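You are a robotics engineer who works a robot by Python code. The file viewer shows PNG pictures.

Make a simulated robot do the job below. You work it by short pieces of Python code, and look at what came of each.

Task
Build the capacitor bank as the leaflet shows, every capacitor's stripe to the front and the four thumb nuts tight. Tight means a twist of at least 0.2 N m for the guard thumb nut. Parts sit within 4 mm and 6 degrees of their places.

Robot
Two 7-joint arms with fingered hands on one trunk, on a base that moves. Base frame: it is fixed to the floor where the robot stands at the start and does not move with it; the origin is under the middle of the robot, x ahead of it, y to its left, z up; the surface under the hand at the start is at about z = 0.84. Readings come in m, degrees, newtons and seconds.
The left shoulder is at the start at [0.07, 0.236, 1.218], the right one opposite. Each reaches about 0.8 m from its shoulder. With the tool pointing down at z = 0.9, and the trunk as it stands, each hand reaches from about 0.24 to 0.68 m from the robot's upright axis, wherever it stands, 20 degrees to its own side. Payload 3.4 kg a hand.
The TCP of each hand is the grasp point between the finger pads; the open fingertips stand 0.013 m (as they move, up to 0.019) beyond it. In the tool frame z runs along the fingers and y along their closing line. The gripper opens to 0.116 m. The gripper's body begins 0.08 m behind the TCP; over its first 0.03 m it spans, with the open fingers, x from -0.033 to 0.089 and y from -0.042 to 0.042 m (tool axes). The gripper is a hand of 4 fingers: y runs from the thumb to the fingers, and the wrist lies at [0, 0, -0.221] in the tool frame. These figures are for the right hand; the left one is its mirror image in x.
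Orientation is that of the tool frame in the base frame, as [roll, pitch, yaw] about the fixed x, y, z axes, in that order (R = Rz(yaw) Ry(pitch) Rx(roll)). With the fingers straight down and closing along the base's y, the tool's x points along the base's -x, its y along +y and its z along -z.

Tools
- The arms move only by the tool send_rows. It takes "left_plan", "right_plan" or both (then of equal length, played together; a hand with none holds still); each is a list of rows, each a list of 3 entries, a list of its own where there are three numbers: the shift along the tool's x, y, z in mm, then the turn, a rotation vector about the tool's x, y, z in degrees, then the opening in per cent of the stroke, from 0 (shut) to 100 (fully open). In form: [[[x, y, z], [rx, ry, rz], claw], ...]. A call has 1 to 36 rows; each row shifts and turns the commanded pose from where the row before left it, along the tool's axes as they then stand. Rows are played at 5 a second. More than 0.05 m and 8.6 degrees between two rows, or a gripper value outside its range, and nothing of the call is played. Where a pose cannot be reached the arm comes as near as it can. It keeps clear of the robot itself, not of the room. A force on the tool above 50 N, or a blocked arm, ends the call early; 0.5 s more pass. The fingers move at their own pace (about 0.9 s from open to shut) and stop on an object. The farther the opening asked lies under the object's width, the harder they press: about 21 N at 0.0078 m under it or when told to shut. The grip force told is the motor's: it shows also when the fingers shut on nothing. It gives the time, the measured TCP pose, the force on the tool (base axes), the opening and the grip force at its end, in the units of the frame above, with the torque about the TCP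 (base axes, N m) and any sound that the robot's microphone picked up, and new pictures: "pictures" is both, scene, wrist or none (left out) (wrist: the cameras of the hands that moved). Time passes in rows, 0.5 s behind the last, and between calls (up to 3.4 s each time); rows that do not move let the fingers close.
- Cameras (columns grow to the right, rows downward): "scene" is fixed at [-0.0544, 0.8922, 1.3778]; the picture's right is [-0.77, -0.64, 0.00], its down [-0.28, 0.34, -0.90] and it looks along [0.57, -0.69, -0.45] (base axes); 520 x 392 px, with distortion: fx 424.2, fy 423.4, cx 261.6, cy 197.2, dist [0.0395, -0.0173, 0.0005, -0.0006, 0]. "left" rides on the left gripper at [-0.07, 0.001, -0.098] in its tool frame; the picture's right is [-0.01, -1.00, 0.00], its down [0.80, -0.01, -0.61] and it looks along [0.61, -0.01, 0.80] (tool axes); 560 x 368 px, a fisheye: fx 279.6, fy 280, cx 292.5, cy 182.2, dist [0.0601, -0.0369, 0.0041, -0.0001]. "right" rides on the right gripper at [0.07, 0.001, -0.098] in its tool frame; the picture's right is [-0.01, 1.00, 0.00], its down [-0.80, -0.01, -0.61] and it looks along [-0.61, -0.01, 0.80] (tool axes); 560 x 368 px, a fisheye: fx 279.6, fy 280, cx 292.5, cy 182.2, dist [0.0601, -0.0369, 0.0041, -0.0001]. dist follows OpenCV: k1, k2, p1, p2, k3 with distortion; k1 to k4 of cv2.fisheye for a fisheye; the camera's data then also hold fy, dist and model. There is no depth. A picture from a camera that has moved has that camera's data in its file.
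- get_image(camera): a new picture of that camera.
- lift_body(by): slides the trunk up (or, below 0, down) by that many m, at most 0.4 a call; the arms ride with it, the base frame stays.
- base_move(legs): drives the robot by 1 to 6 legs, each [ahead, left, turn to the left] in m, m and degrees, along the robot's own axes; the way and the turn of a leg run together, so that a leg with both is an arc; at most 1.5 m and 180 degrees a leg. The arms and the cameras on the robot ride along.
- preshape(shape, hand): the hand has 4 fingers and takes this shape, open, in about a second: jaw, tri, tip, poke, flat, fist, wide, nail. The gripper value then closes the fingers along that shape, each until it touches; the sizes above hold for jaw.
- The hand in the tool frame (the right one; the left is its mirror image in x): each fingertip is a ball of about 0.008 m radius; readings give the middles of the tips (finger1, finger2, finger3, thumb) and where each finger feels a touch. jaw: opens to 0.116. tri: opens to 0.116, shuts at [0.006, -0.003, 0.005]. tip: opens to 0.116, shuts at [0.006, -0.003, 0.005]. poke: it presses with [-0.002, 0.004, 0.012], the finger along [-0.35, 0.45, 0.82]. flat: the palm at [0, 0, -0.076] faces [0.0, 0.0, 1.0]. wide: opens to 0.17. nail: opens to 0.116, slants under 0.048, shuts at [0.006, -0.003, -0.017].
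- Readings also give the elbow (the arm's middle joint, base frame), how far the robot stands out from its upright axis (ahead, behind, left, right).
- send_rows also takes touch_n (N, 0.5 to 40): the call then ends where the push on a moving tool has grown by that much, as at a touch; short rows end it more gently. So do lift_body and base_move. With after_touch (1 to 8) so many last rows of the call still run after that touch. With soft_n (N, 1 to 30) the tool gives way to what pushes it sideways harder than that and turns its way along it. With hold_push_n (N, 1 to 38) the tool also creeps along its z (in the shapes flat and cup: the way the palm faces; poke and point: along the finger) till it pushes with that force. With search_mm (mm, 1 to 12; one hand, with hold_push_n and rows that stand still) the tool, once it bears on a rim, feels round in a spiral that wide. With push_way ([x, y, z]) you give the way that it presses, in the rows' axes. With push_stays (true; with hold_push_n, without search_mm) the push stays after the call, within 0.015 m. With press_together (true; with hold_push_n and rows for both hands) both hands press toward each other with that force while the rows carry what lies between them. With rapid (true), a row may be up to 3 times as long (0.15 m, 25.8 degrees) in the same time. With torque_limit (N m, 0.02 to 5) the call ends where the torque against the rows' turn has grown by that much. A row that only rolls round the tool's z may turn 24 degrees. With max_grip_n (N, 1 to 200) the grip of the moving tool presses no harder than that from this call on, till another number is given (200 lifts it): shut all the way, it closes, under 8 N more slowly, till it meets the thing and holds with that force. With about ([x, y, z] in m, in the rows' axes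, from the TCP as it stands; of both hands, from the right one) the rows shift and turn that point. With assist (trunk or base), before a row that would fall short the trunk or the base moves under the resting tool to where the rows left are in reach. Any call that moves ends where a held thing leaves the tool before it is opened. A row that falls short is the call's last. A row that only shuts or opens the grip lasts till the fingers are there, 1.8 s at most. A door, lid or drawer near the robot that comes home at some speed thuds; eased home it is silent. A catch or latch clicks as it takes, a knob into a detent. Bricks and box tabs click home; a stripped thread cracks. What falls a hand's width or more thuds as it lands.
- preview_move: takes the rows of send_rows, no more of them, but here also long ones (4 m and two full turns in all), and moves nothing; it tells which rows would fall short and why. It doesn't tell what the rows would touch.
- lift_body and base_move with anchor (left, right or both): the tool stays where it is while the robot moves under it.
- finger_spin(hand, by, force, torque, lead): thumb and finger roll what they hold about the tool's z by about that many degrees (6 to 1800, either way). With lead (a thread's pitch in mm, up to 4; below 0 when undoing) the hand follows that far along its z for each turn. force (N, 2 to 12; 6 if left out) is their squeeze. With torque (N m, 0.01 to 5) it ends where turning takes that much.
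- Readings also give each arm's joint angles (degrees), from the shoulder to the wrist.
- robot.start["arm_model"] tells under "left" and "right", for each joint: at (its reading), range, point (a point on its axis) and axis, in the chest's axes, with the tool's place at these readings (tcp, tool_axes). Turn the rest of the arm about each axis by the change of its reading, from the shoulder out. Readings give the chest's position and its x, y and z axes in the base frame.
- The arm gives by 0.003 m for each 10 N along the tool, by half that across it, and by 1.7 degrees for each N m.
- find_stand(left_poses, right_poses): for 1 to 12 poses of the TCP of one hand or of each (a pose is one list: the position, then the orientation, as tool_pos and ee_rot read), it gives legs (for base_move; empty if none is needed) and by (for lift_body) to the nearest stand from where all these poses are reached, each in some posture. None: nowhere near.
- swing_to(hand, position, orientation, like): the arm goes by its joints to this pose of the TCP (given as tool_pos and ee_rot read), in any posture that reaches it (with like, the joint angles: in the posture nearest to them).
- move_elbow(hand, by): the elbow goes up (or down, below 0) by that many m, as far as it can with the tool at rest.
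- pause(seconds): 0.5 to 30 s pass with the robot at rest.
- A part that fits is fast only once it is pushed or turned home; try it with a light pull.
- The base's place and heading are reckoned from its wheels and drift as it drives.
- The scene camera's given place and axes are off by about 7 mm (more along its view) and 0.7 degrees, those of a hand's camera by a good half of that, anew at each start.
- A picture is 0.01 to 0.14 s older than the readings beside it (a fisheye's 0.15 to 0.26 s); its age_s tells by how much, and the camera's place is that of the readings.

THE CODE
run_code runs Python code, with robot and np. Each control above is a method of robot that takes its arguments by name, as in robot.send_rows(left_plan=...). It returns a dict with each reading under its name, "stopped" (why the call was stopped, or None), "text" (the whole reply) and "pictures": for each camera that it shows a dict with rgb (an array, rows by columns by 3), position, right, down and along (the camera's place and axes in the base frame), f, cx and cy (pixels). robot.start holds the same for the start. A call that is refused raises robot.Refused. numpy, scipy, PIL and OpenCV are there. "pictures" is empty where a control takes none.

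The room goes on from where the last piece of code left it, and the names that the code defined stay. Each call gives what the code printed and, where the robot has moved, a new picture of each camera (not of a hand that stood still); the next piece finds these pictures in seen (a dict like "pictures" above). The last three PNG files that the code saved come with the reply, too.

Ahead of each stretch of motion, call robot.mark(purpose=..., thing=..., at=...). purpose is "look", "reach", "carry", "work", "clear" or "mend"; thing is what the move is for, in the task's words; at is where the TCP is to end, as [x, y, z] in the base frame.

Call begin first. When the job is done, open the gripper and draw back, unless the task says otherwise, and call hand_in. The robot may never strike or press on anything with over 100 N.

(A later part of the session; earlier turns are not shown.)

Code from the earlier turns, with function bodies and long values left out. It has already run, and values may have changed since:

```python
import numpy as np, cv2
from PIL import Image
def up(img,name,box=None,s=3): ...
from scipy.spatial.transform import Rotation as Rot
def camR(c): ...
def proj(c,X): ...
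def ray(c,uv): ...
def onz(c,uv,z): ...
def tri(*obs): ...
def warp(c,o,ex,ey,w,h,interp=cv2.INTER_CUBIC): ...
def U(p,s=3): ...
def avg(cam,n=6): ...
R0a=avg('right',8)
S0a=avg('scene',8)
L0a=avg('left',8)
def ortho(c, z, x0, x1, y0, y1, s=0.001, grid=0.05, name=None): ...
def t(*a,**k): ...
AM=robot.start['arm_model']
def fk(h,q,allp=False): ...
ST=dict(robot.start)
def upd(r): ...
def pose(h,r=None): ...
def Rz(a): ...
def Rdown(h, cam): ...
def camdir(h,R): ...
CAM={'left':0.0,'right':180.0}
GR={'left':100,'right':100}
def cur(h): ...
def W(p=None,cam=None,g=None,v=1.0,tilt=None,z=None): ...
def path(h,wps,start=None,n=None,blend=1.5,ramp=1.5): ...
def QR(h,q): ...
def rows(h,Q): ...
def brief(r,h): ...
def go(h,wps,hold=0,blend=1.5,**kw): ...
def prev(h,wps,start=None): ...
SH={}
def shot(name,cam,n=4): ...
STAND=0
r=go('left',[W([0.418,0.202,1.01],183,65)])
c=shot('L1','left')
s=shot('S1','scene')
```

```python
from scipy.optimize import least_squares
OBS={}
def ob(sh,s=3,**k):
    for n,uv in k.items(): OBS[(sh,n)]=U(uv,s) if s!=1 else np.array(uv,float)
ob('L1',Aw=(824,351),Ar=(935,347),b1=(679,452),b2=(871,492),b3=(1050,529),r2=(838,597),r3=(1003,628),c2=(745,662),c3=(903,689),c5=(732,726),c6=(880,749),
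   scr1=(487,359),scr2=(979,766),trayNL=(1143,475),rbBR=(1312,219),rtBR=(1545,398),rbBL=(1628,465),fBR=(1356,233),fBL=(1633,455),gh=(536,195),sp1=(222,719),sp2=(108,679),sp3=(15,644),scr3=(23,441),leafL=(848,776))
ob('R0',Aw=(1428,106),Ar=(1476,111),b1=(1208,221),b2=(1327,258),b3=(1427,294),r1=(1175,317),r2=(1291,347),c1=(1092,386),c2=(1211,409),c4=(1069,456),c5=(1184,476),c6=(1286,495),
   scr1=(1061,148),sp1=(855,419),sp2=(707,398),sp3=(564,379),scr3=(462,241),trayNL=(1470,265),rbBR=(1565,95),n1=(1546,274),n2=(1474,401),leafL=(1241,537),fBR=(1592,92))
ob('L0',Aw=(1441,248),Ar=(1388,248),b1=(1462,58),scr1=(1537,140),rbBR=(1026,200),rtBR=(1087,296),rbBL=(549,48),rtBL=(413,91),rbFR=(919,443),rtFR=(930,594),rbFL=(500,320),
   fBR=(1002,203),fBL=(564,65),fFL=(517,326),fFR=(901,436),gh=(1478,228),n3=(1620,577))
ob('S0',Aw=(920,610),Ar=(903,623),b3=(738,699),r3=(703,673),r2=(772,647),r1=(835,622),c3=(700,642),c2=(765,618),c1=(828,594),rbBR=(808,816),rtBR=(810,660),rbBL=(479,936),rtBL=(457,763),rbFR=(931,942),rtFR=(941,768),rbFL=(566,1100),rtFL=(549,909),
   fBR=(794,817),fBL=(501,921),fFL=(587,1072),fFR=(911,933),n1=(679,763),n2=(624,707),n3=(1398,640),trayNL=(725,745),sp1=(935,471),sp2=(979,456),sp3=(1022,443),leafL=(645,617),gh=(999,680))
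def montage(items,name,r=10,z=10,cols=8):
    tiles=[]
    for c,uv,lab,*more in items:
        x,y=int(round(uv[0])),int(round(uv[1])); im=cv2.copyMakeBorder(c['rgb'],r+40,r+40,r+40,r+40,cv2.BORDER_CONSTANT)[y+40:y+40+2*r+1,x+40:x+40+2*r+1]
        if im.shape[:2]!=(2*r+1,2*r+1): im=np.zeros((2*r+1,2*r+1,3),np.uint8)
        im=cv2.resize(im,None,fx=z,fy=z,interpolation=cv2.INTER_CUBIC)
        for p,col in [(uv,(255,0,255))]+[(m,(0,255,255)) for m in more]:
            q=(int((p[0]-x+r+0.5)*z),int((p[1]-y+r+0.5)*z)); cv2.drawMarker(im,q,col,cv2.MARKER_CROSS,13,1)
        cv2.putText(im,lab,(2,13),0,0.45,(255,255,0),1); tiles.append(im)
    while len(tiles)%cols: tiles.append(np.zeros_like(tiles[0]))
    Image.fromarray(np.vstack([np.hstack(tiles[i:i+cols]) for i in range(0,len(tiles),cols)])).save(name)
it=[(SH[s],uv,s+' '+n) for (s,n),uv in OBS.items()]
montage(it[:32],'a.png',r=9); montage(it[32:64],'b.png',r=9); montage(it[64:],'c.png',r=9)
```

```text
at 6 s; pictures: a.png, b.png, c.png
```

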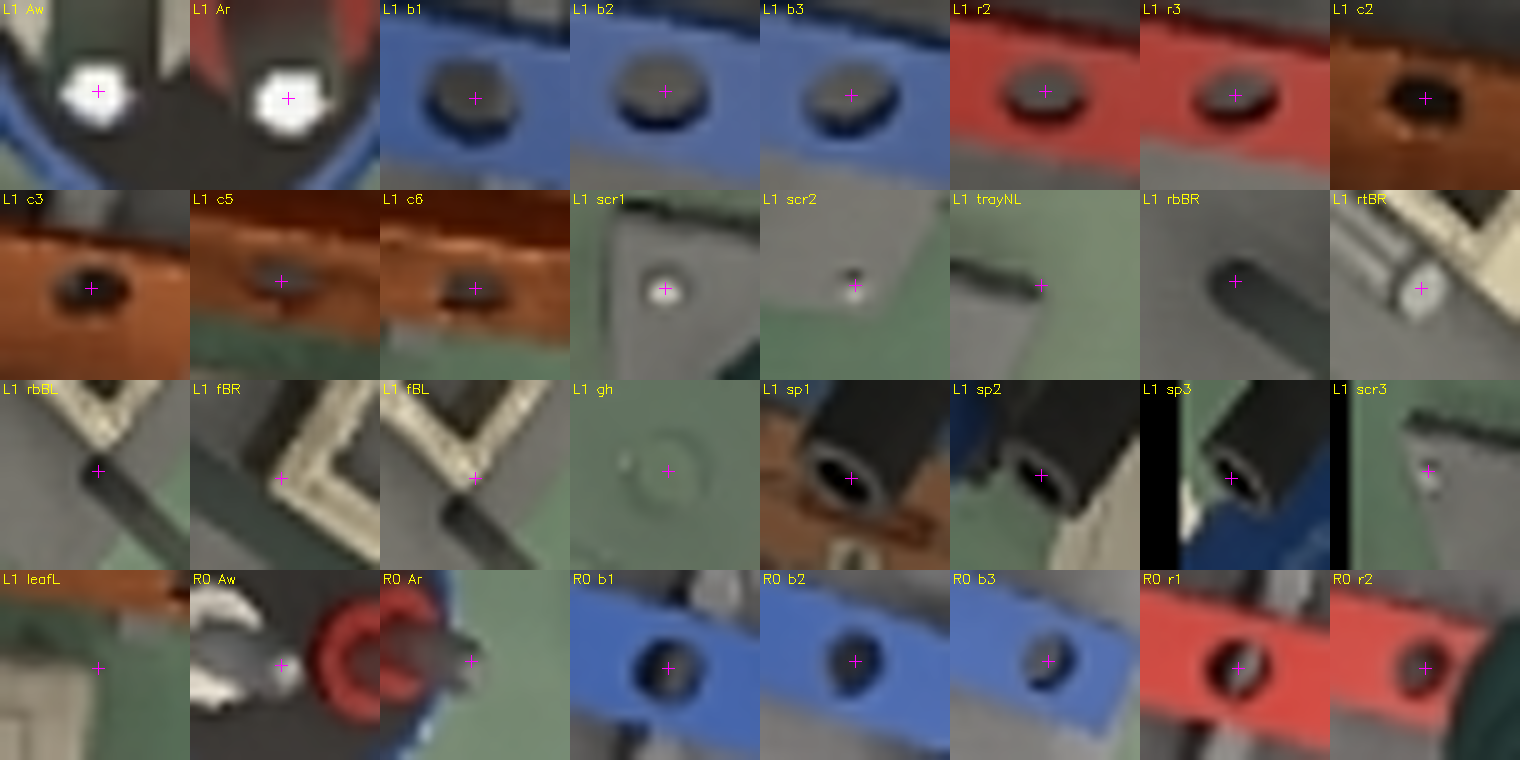

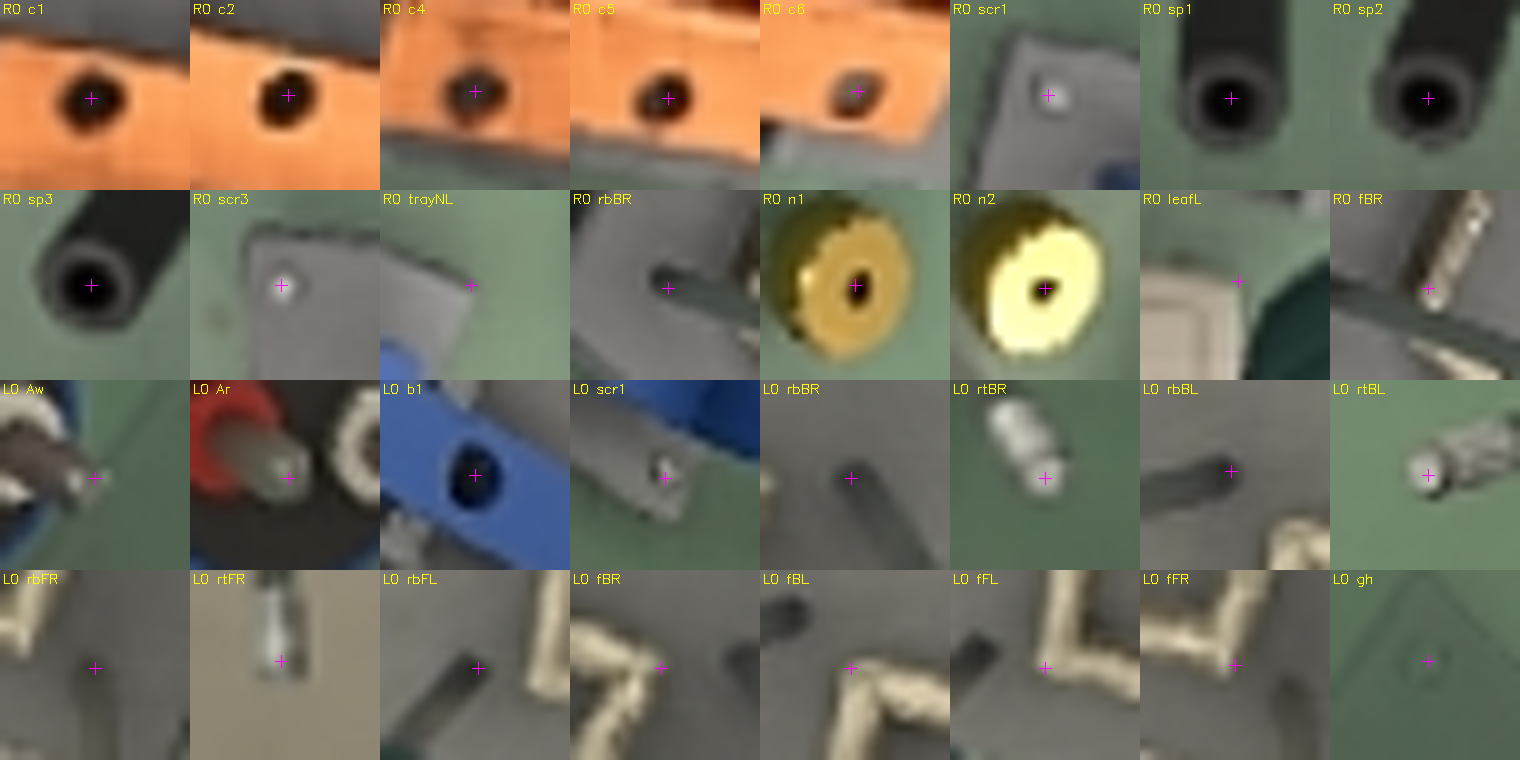

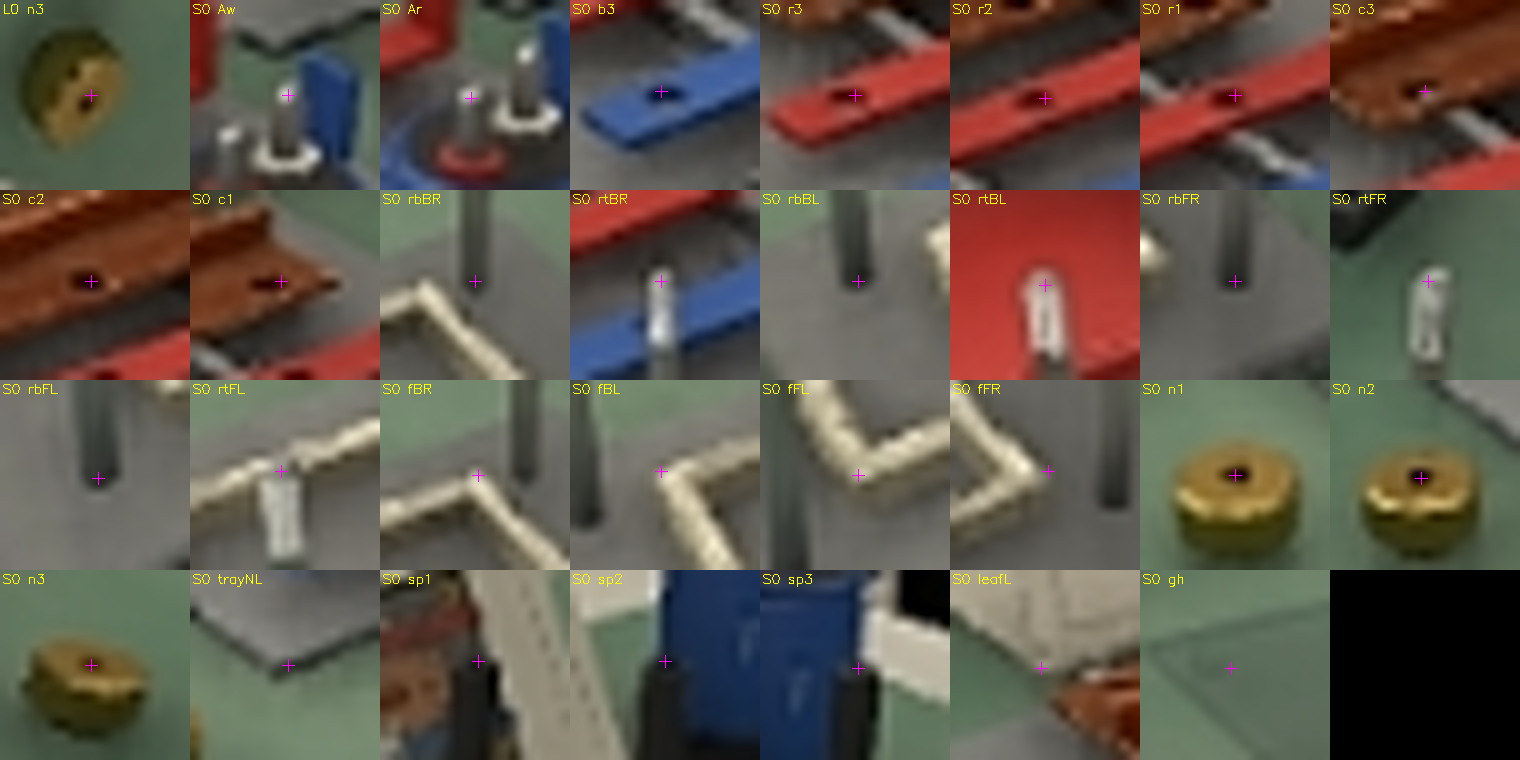

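```python
def nud(sh,**k):
    for n,d in k.items():
        if d is None: OBS.pop((sh,n),None)
        else: OBS[(sh,n)]=OBS[(sh,n)]+np.array(d)
nud('L1',fBR=(-1.3,.5),fBL=(-.5,1.5),rbBL=(-.4,.3),sp1=(-.8,.3),sp2=(-.3,0),sp3=(.3,0),scr2=None,trayNL=(.3,1),leafL=(-.3,.3))
nud('R0',Aw=(.6,.7),rbBR=(-.3,-.7),fBR=None,scr1=(.3,0),c2=(-.2,.3))
nud('L0',rbBR=(.3,0),rbBL=(-.4,0),rbFL=(-.8,.3),fFL=(-.5,.3),fFR=(-.5,.6),fBL=(-.4,-.7),fBR=(0,-1),n3=(-.6,.7),Aw=(.3,0),gh=(-.3,0),scr1=(.3,-.5))
nud('S0',Aw=(0,-.3),Ar=(0,-.3),r3=(-.5,0),r2=(-1,.2),r1=(-.8,0),c3=(-.8,.3),c2=(-.6,0),c1=(-1.2,0),rbBL=(-.3,-.2),rtBL=(-.3,-.7),rtFR=(.2,-.6),rtBR=(0,-.7),rtFL=(0,.3),fFL=(0,.8),fFR=(-.8,0),fBR=(0,-.4),trayNL=(-1.2,.5),gh=None)
CAL={'left':np.zeros(6),'right':np.zeros(6),'scene':np.zeros(6)}   # shift (m) and turn (rad) in the camera's own axes
DR={0:np.zeros(3)}   # per stand: reckoned frame -> world (dx,dy,dyaw about the robot)
DRC={0:np.zeros(2)}
SP={}; PT={}
def corr(c,cal=None,dr=None,sp=None):
    cal=CAL[c['cam']] if cal is None else cal
    Rm=camR(c); u,_,vt=np.linalg.svd(Rm); Rm=u@vt
    p=c['position']+Rm@cal[:3]; Rm=Rm@Rot.from_rotvec(cal[3:]).as_matrix()
    if c['cam']!='scene':
        if sp is not None:
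            p=p+sp[:3]; Rm=Rot.from_rotvec(sp[3:]).as_matrix()@Rm
        dr=DR[c['stand']] if dr is None else dr; c0=np.r_[DRC[c['stand']],0]
        Rd=Rot.from_rotvec([0,0,dr[2]]).as_matrix(); p=Rd@(p-c0)+c0+np.r_[dr[:2],0]; Rm=Rd@Rm
    o=dict(c); o['position']=p; o['right'],o['down'],o['along']=Rm.T
    return o
def C(n,own=False): return corr(SH[n],sp=SP.get(n) if own else None)
# base plate model: x,y,yaw, rod half long, rod half short, z plate, z tip, frame half long, frame half short, z frame
BP=np.array([0.366,0.475,np.radians(-19.5),0.115,0.07,0.85,0.972,0.102,0.062,0.858])
def bw(a,b,z,bp=None):   # a: toward the back, b: toward the left
    bp=BP if bp is None else bp; c,s=np.cos(bp[2]),np.sin(bp[2])
    return np.array([bp[0]+c*a-s*b,bp[1]+s*a+c*b,z])
def modelpt(n,bp):
    if len(n)>=3 and n[-2] in 'FB' and n[-1] in 'LR' and n[:-2] in('rb','rt','f'):
        sa=1 if n[-2]=='B' else -1; sb=1 if n[-1]=='L' else -1
        if n[:-2]=='f': return bw(sa*bp[8],sb*bp[7],bp[9],bp)
        return bw(sa*bp[4],sb*bp[3],bp[5] if n[:-2]=='rb' else bp[6],bp)
SAMEZ=[['b1','b2','b3','r1','r2','r3'],['c1','c2','c3','c4','c5','c6'],['Aw','Ar'],['sp1','sp2','sp3','sp4'],['n1','n2','n3','n4'],['scr1','scr2','scr3']]
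def BA(verbose=True,spp=0.0005,spr=0.12):
    global BP
    from collections import Counter
    cnt=Counter(n for s,n in OBS)
    names=[n for n in cnt if cnt[n]>1 and modelpt(n,BP) is None]
    for n in names:
        if n not in PT: PT[n]=tri(*[(C(s),uv) for (s,m),uv in OBS.items() if m==n])[0]
    shots=sorted({s for s,n in OBS}); hs=[s for s in shots if SH[s]['cam']!='scene']; sts=[k for k in DR if k!=0]
    x0=np.r_[CAL['left'],CAL['right'],CAL['scene'],BP,np.ravel([DR[k] for k in sts]),np.ravel([SP.get(s,np.zeros(6)) for s in hs]),np.ravel([PT[n] for n in names])]
    use={s:[n for (ss,n) in OBS if ss==s and (n in names or modelpt(n,BP) is not None)] for s in shots}
    def unpack(x):
        cal={'left':x[:6],'right':x[6:12],'scene':x[12:18]}; bp=x[18:28]; i=28
        dr={0:np.zeros(3)}
        for k in sts: dr[k]=x[i:i+3]; i+=3
        sp={}
        for s in hs: sp[s]=x[i:i+6]; i+=6
        return cal,bp,dr,sp,dict(zip(names,x[i:].reshape(-1,3)))
    def f(x,det=False):
        cal,bp,dr,sp,pt=unpack(x); res=[]; d={}
        for s in shots:
            if not use[s]: continue
            c=corr(SH[s],cal[SH[s]['cam']],dr[SH[s]['stand']],sp.get(s))
            e=proj(c,[pt[n] if n in pt else modelpt(n,bp) for n in use[s]])-np.array([OBS[(s,n)] for n in use[s]])
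            for n,ee in zip(use[s],e): d[(s,n)]=ee
            e=e.ravel()/0.45; res.append(np.sign(e)*np.sqrt(8*(np.sqrt(1+e*e/4)-1)))
        if det: return d
        for k in('left','right'): res+=[cal[k][:3]/0.003,cal[k][3:]/np.radians(0.35)]
        res+=[cal['scene'][:3]/np.array([.005,.005,.01]),cal['scene'][3:]/np.radians(0.6)]
        for s in hs: res+=[sp[s][:3]/spp,sp[s][3:]/np.radians(spr)]
        for k in sts: res+=[dr[k]/np.array([.03,.03,.05])]
        for g in SAMEZ:
            z=np.array([pt[n][2] for n in g if n in pt])
            if len(z)>1: res.append((z-z.mean())/0.0002)
        return np.concatenate(res)
    sol=least_squares(f,x0,x_scale=0.001,method='lm',max_nfev=20000)
    cal,BP,dr,sp,pt=unpack(sol.x); CAL.update(cal); DR.update(dr); SP.update(sp); PT.update(pt)
    sd=np.sqrt(np.diag(np.linalg.inv(sol.jac.T@sol.jac)))
    d=f(sol.x,True); print('rms px',np.sqrt(np.mean(np.array(list(d.values()))**2)).round(2),'big',[(k,v.round(1).tolist()) for k,v in d.items() if np.abs(v).max()>1.1])
    for i,k in enumerate(('left','right','scene')): print(k,(CAL[k][:3]*1000).round(1),np.degrees(CAL[k][3:]).round(2),'+-',(sd[6*i:6*i+3]*1000).round(1),np.degrees(sd[6*i+3:6*i+6]).round(2))
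    print('BP',BP[:2].round(4),np.degrees(BP[2]).round(2),BP[3:].round(4),'+-',(sd[18:28]*1000).round(1))
    for k in sts: print('stand',k,(DR[k][:2]*1000).round(1),np.degrees(DR[k][2]).round(2))
    if verbose:
        print({s:np.r_[SP[s][:3]*1000,np.degrees(SP[s][3:])].round(2).tolist() for s in hs})
        print({n:PT[n].round(4).tolist() for n in names})
BA()
```

```text
rms px 0.26 big [(('L0', 'Aw'), [-1.4, 0.4]), (('L0', 'rtFR'), [0.2, 1.3])]
left [-1.3 -1.4 -1.7] [-0.26  0.18 -0.07] +- [0.8 1.4 1.7] [0.13 0.15 0.17]
right [1.2 1.4 2.7] [-0.   -0.15  0.01] +- [2.1 1.8 1.9] [0.19 0.21 0.2 ]
scene [-8.8 -4.1 12.5] [-0.37 -0.66 -0.73] +- [2.8 2.5 4.1] [0.11 0.18 0.13]
BP [0.372  0.4741] -19.02 [0.1139 0.0694 0.8515 0.975  0.1017 0.0661 0.8591] +- [0.8 1.  3.6 0.6 0.4 2.8 2.4 0.6 0.4 2.8]
{'L0': [-0.06, -0.0, 0.28, -0.01, 0.06, 0.01], 'L1': [-0.11, -0.05, -0.26, -0.0, 0.02, 0.01], 'R0': [0.08, 0.03, -0.04, -0.01, -0.0, -0.01]}
{'Aw': [0.4224, 0.19, 0.9427], 'Ar': [0.4196, 0.2138, 0.9427], 'b1': [0.5008, 0.137, 0.859], 'b2': [0.514, 0.2053, 0.859], 'b3': [0.5269, 0.2731, 0.859], 'r2': [0.5644, 0.1953, 0.859], 'r3': [0.5772, 0.263, 0.8591], 'c2': [0.6045, 0.1568, 0.858], 'c3': [0.6168, 0.2254, 0.858], 'c5': [0.6471, 0.1491, 0.858], 'c6': [0.6593, 0.218, 0.858], 'scr1': [0.4722, 0.0645, 0.8455], 'trayNL': [0.5114, 0.3107, 0.8429], 'gh': [0.4135, 0.0902, 0.843], 'sp1': [0.5617, -0.0313, 0.9504], 'sp2': [0.5506, -0.0899, 0.9504], 'sp3': [0.5396, -0.1483, 0.9504], 'scr3': [0.506, -0.2358, 0.8455], 'leafL': [0.7018, 0.2041, 0.8432], 'r1': [0.5516, 0.1267, 0.8591], 'c1': [0.592, 0.0881, 0.858], 'n1': [0.5057, 0.3596, 0.8558], 'n2': [0.5911, 0.3337, 0.8558], 'n3': [0.1784, -0.1687, 0.8558]}
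at 6 s; pictures: none, as the robot has not moved
```

```python
def loc(c,o,yaw,hx,hy,s=0.0002,grid=0.01,marks=(),circ=(),rect=(),lab=''):
    # view of the plane z=o[2] about o; up = direction yaw, left = yaw+90; numbers in mm
    e1=np.array([np.cos(np.radians(yaw)),np.sin(np.radians(yaw)),0]); e2=np.array([-e1[1],e1[0],0]); o=np.array(o,float)
    w=int(round(2*hy/s))+1; h=int(round(2*hx/s))+1
    im=warp(c,o+e1*hx+e2*hy,-e2*s,-e1*s,w,h).copy()
    px=lambda a,b:(int(round((hy-b)/s)),int(round((hx-a)/s)))
    if grid:
        na,nb=int(hx/grid+1e-6),int(hy/grid+1e-6)
        for i in range(-na,na+1):
            cv2.putText(im,'%d'%round(i*grid*1000),(1,px(i*grid,0)[1]+4),0,0.35,(255,255,0),1)
            for j in range(-nb,nb+1): cv2.drawMarker(im,px(i*grid,j*grid),(255,255,0),cv2.MARKER_CROSS,9 if i==j==0 else 3,1)
        for j in range(-nb,nb+1): cv2.putText(im,'%d'%round(j*grid*1000),(px(0,j*grid)[0]-8,10),0,0.35,(255,255,0),1)
    for a,b in marks: cv2.drawMarker(im,px(a,b),(255,0,255),cv2.MARKER_CROSS,11,1)
    for a,b,r in circ: cv2.circle(im,px(a,b),int(round(r/s)),(255,0,255),1,cv2.LINE_AA)
    for a,b,ha,hb in rect: cv2.rectangle(im,px(a+ha,b+hb),px(a-ha,b-hb),(255,0,255),1)
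    cv2.putText(im,lab,(25,h-6),0,0.5,(0,255,255),1)
    return im
def save(name,*rows_):
    rs=[]
    for r in rows_:
        r=r if isinstance(r,list) else [r]; H=max(i.shape[0] for i in r)
        rs.append(np.hstack([np.pad(i,((0,H-i.shape[0]),(0,3),(0,0))) for i in r]))
    Wd=max(r.shape[1] for r in rs)
    Image.fromarray(np.vstack([np.pad(r,((0,3),(0,Wd-r.shape[1]),(0,0))) for r in rs])).save(name)
cA=(PT['Aw']+PT['Ar'])/2
save('a.png',[loc(C('L1',1),[*cA[:2],z],6.7,.04,.04,lab='L1 z%.3f'%z) for z in(0.841,0.851,0.921,0.9427)],[loc(C(s,1),[*cA[:2],z],6.7,.04,.04,lab=s+' z%.3f'%z) for s,z in(('L0',0.851),('R0',0.851),('L0',0.921),('R0',0.921))])
save('b.png',loc(C('L0',1),bw(0,0,BP[9]),np.degrees(BP[2]),.09,.135,0.0002))
save('c.png',loc(C('L1',1),bw(0,0,BP[9]),np.degrees(BP[2]),.09,.135,0.0002))
```

```text
at 6 s; pictures: a.png, b.png, c.png
```

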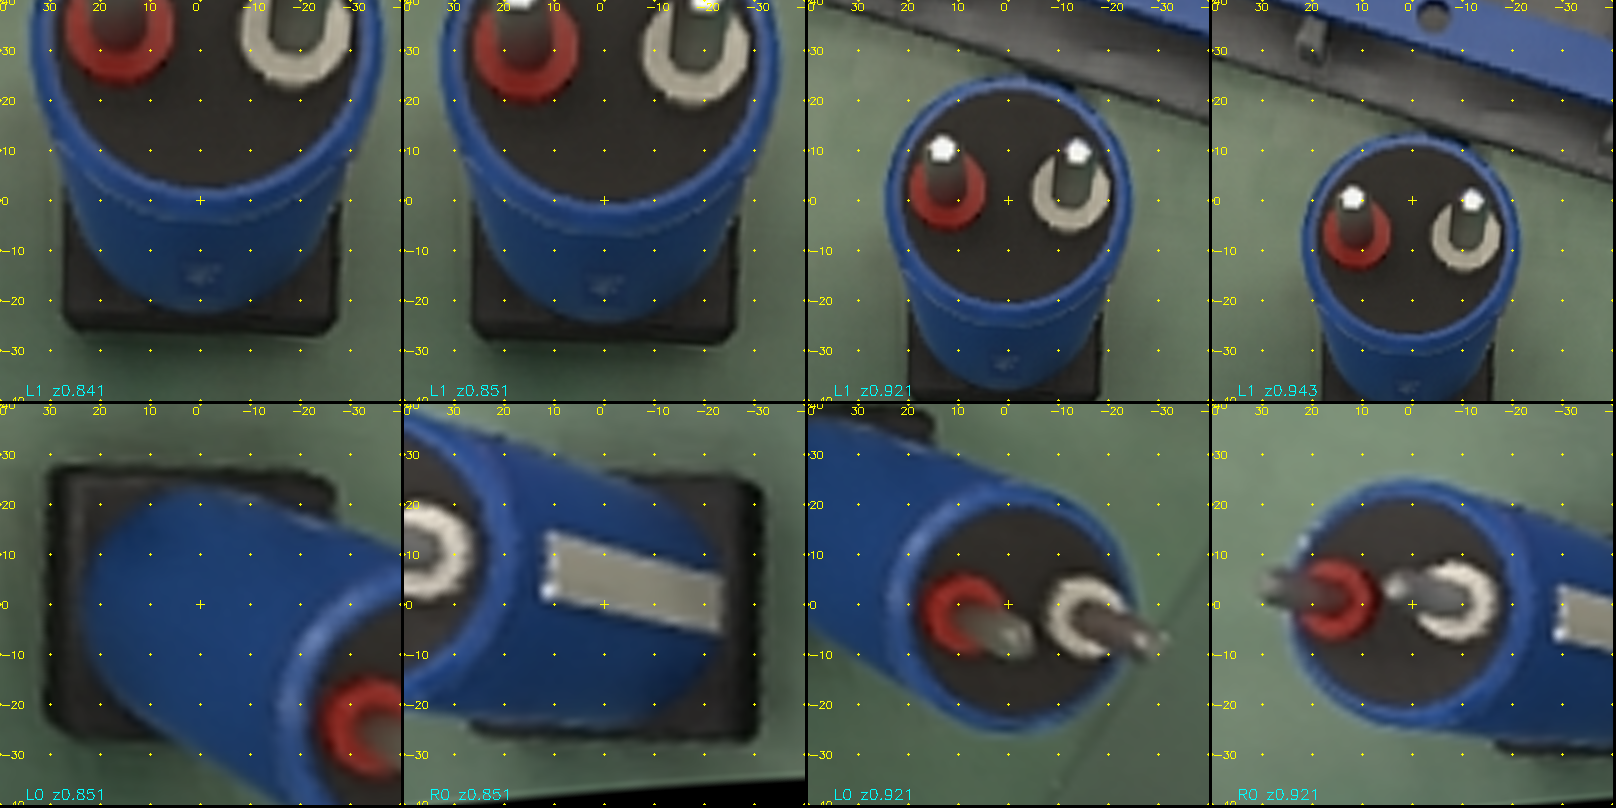

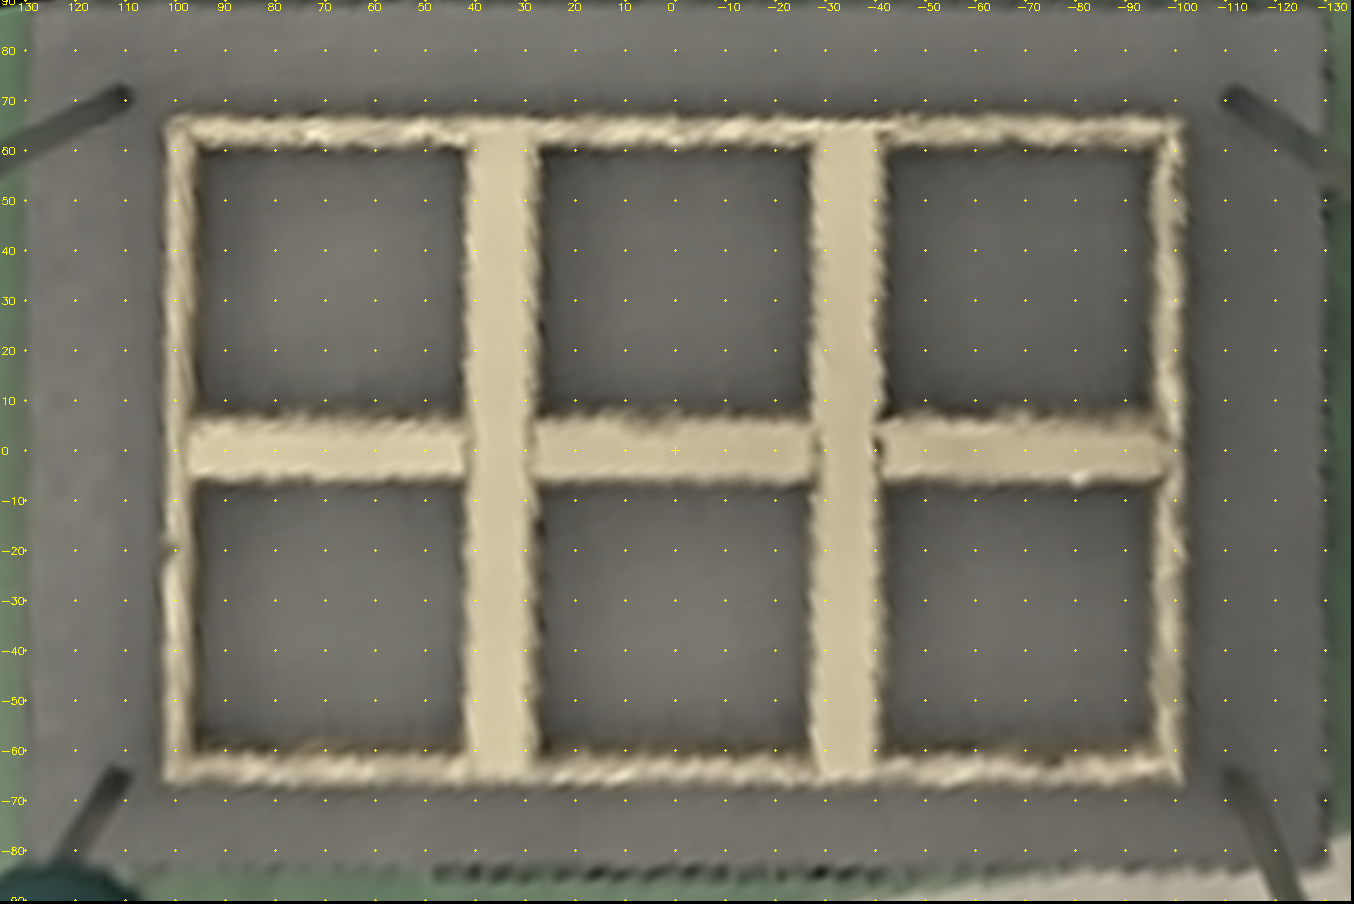

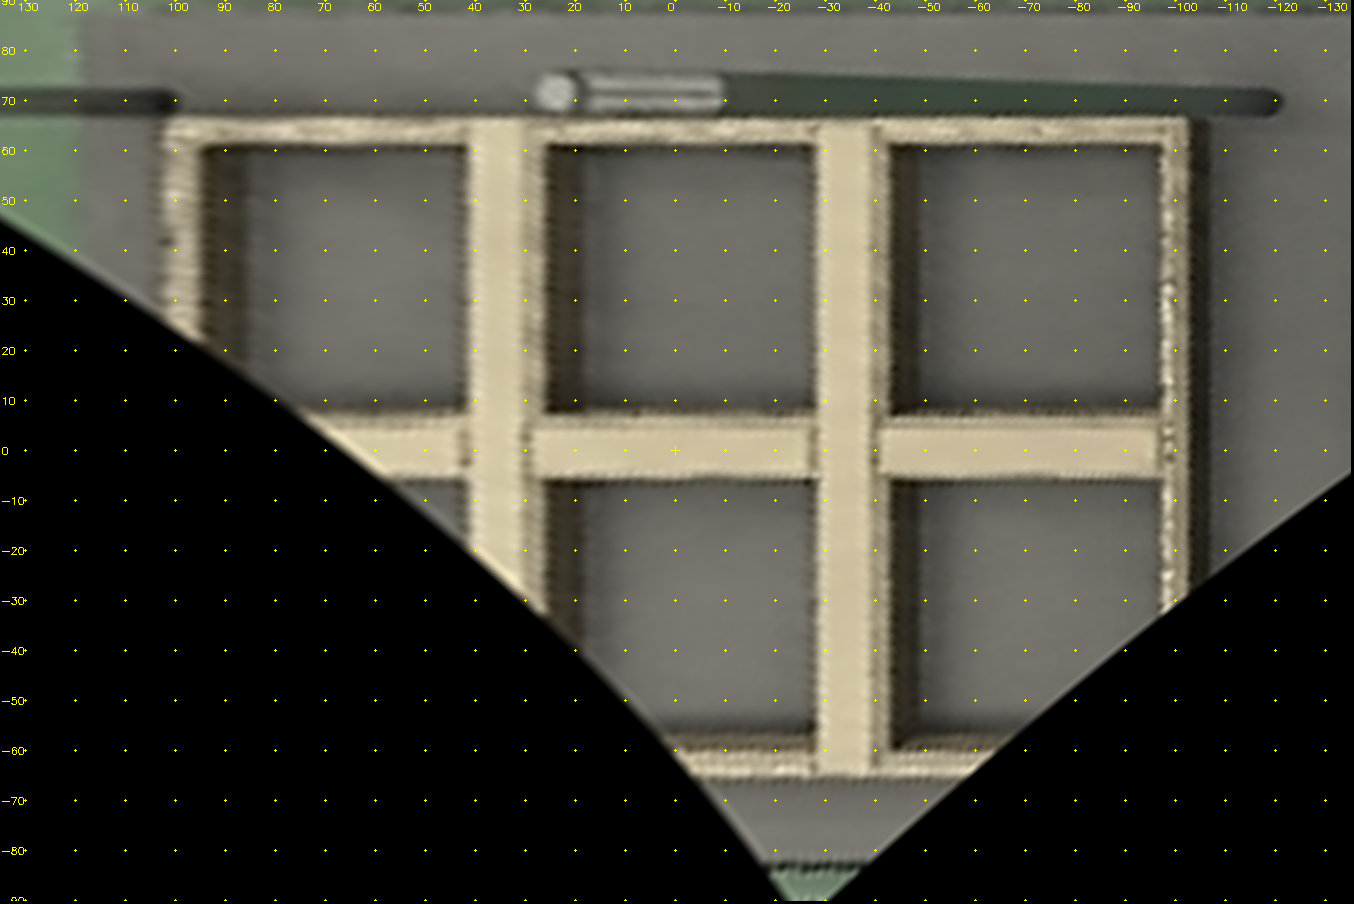

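```python
def still(h,g,n=1,**kw):
    r=upd(robot.send_rows(**{h+'_plan':[[[0,0,0],[0,0,0],g]]*n},**kw)); GR[h]=g; brief(r,h); return r
def go2(h,wps,tail=(),blend=1.5,**kw):
    Q=path(h,wps,blend=blend); rw=rows(h,Q)+[[[0,0,0],[0,0,0],float(g)] for g in tail]
    assert len(rw)<=36,len(rw)
    r=upd(robot.send_rows(**{h+'_plan':rw},**kw)); CAM[h]=Q[-1,3]; GR[h]=tail[-1] if len(tail) else Q[-1,6]
    brief(r,h); return r
r=go2('left',[W([0.421,0.202,0.97],185.4,60,v=.7),W(z=0.908,v=.5)],tail=[60,0,0],max_grip_n=15)
print(r['left_fingertips'])
c=shot('L2','left'); s=shot('S2','scene')
up(c['rgb'],'a.png'); up(s['rgb'],'b.png',(240,120,380,270),7)
```

```text
left t 10.0 stop None pos [0.4204 0.2017 0.9086] cam 185.3 tilt [-0.49 -0.15] F [-0.2, 0.8, -0.8] T [-0.03, -0.01, 0.0] w 0.0332 gf 12.1 q [-57.1, 141.2, 34.7, 115.4, -77.5, 50.5, 155.0]
    left_mean force: [0.11, -0.16, 0.12] | left_touch: [[-0.015, 0.0205, 0.0037], [0.0157, 0.0208, 0.0045], [0.0149, -0.019, 0.0042], [-0.0159, -0.0183, 0.0039]] | left joints allow a turn about the tool's z of: [330.0, -20.0]
[[-0.0187, 0.0234, 0.0037], [0.0193, 0.0248, 0.004], [0.0194, -0.0232, 0.0046], [-0.0187, -0.0232, 0.0038]]
at 10 s; pictures: scene, left, a.png, b.png
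```

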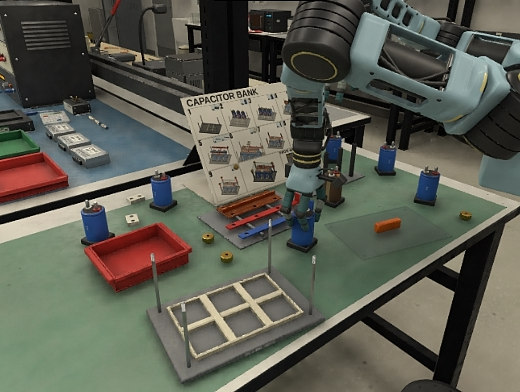

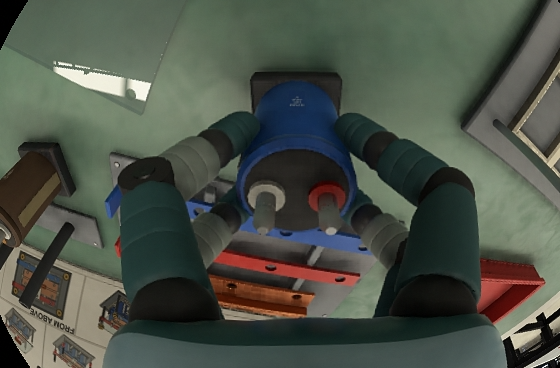

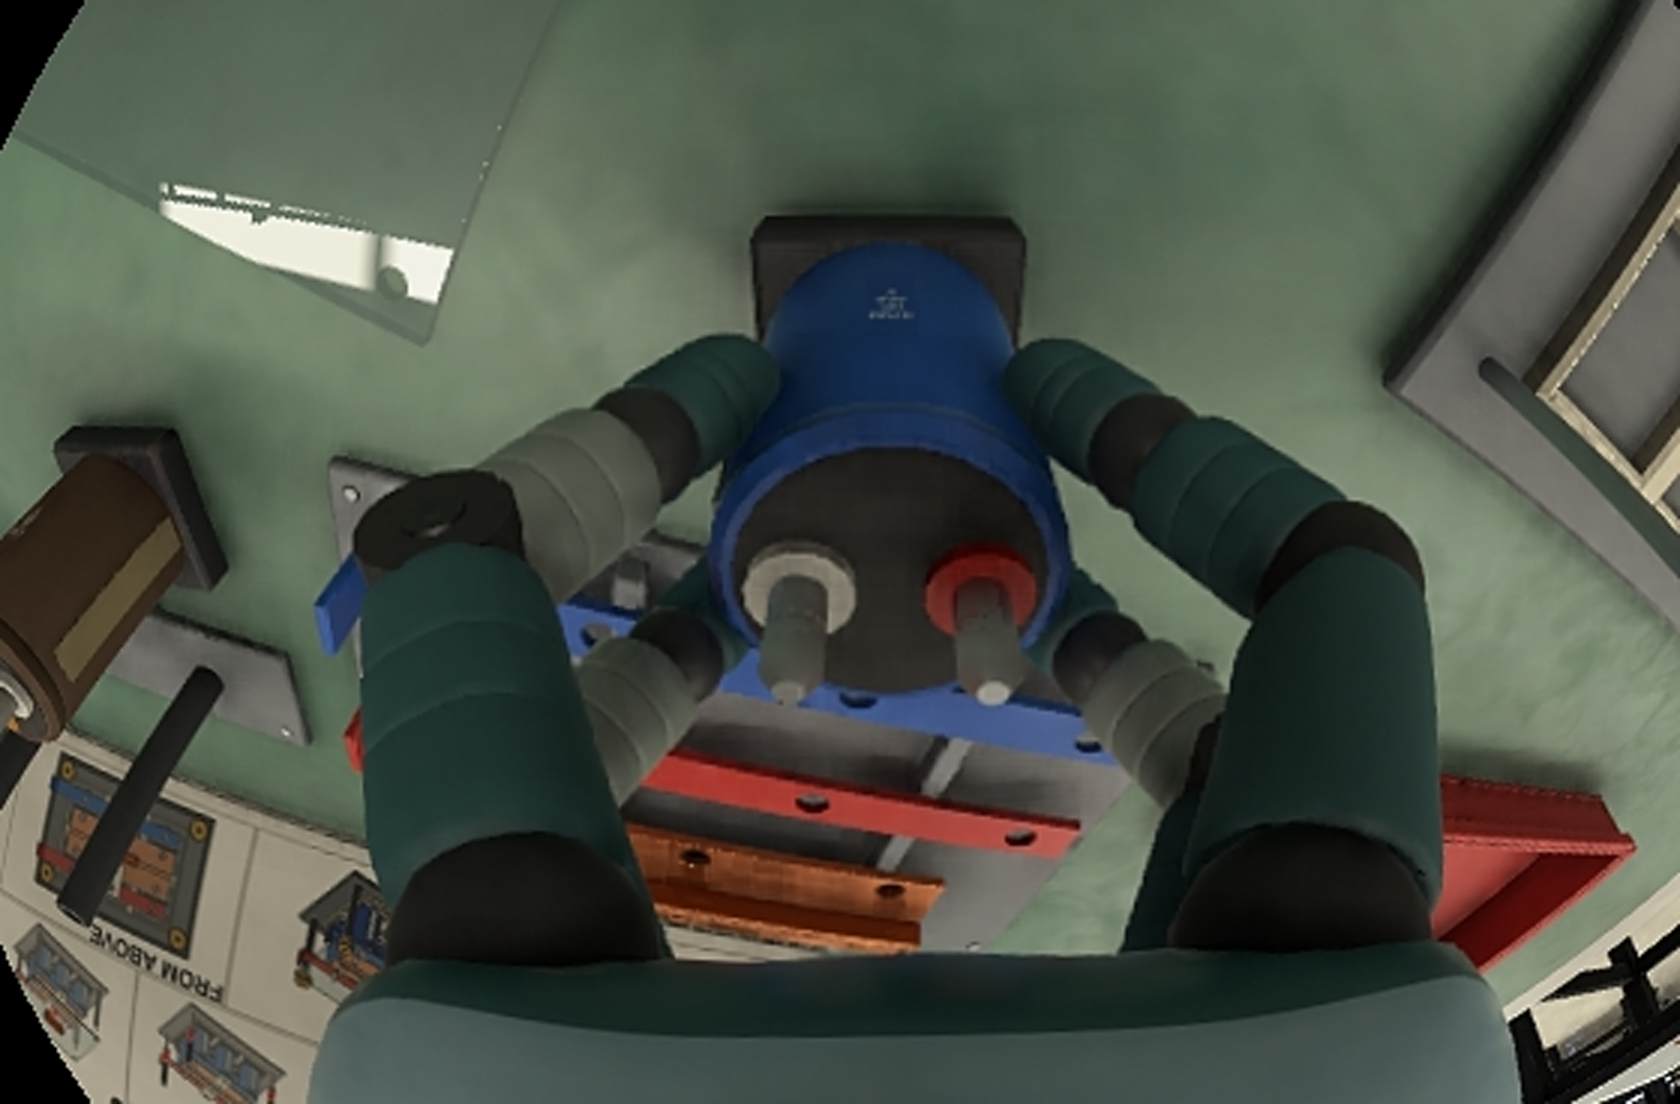

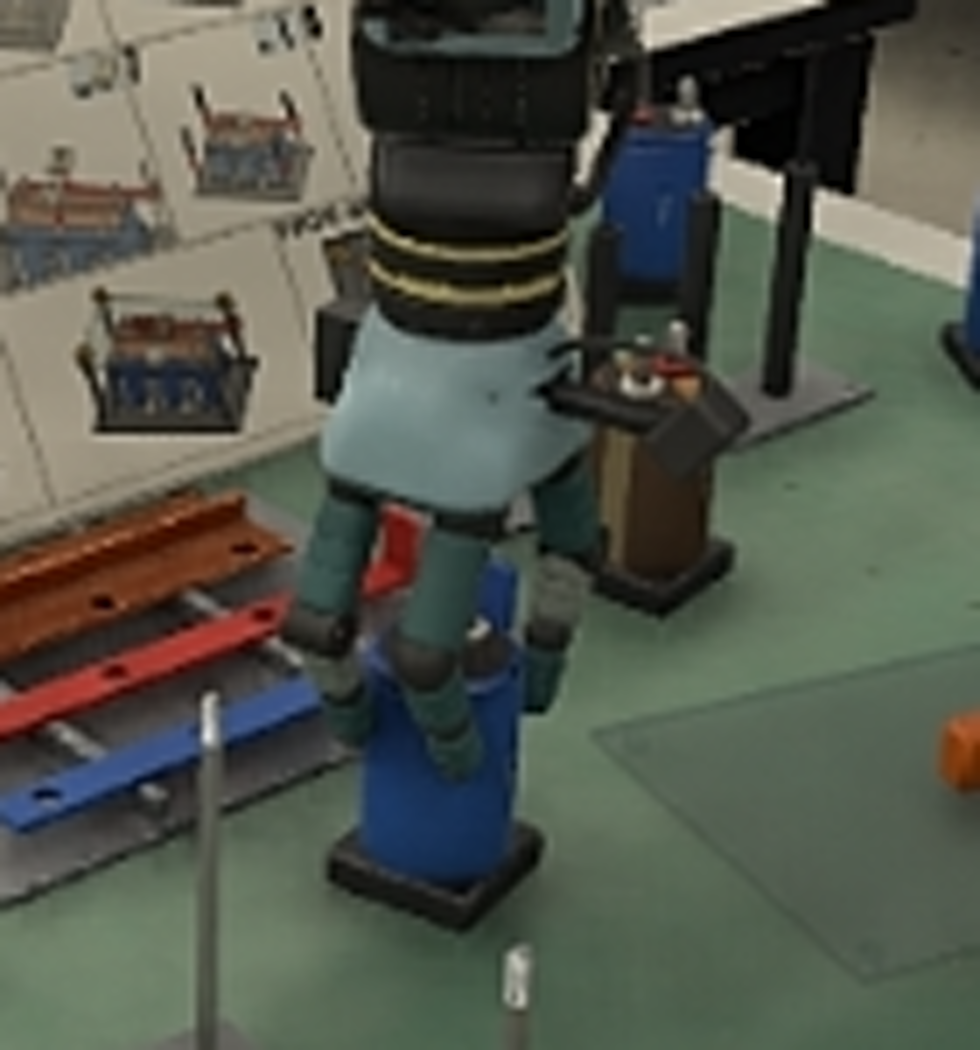

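```python
ob('L2',r2=(812,802),r3=(1019,837),c2=(695,857),c3=(890,889),scr1=(350,493),gh=(392,283),rbBR=(1490,367),fBR=(1533,394),sp1=(73,912))
BA(False)
def pocket(i,j): return bw(0.034*i,0.0697*j,0)[:2]
pk=pocket(1,1); yaw=np.degrees(BP[2]); print(pk,yaw)
robot.mark(purpose='carry',thing='capacitor 1 to the back left pocket',at=[*pk,0.919])
r=go2('left',[W(z=1.06),W([*pk,1.06],yaw+90),W(z=0.945,v=.7)],blend=2)
print(r['left_fingertips'])
c=shot('L3','left'); s=shot('S3','scene')
up(c['rgb'],'a.png'); up(s['rgb'],'b.png',(120,170,340,392),5)
```

```text
rms px 0.29 big [(('L0', 'Aw'), [-1.3, 0.4]), (('L0', 'rtFR'), [0.1, 1.3]), (('L2', 'fBR'), [1.2, 0.1])]
left [-1.9 -1.9 -1.6] [-0.25  0.12 -0.08] +- [0.7 1.4 1.7] [0.12 0.15 0.17]
right [-0.9  1.7  2.3] [ 0.01 -0.15 -0.  ] +- [1.8 1.8 1.9] [0.19 0.21 0.2 ]
scene [-8.6 -2.9  8.2] [-0.39 -0.69 -0.72] +- [2.8 2.4 3. ] [0.11 0.18 0.13]
BP [0.3718 0.4752] -19.02 [0.1145 0.0697 0.8492 0.9733 0.1024 0.0666 0.8563] +- [0.8 0.7 3.6 0.4 0.3 2.4 2.2 0.4 0.3 2.4]
[0.42669372 0.53001631] -19.01805886476733
left t 15.3 stop None pos [0.4268 0.5288 0.947 ] cam 71.2 tilt [0.16 0.16] F [0.3, -0.4, -1.7] T [-0.01, 0.02, 0.0] w 0.0326 gf 14.4 q [-43.6, 99.5, 29.2, 86.3, -82.3, 75.8, -17.8]
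    left_touch: [[-0.0155, 0.0201, 0.0042], [0.0145, 0.0199, 0.0049], [0.0161, -0.0194, 0.004], [-0.0172, -0.0178, 0.0037]] | left joints allow a turn about the tool's z of: [150.0, -190.0]
[[-0.0187, 0.0234, 0.0037], [0.0192, 0.023, 0.0046], [0.0192, -0.0232, 0.0037], [-0.0193, -0.0226, 0.0044]]
at 15 s; pictures: scene, left, a.png, b.png
```

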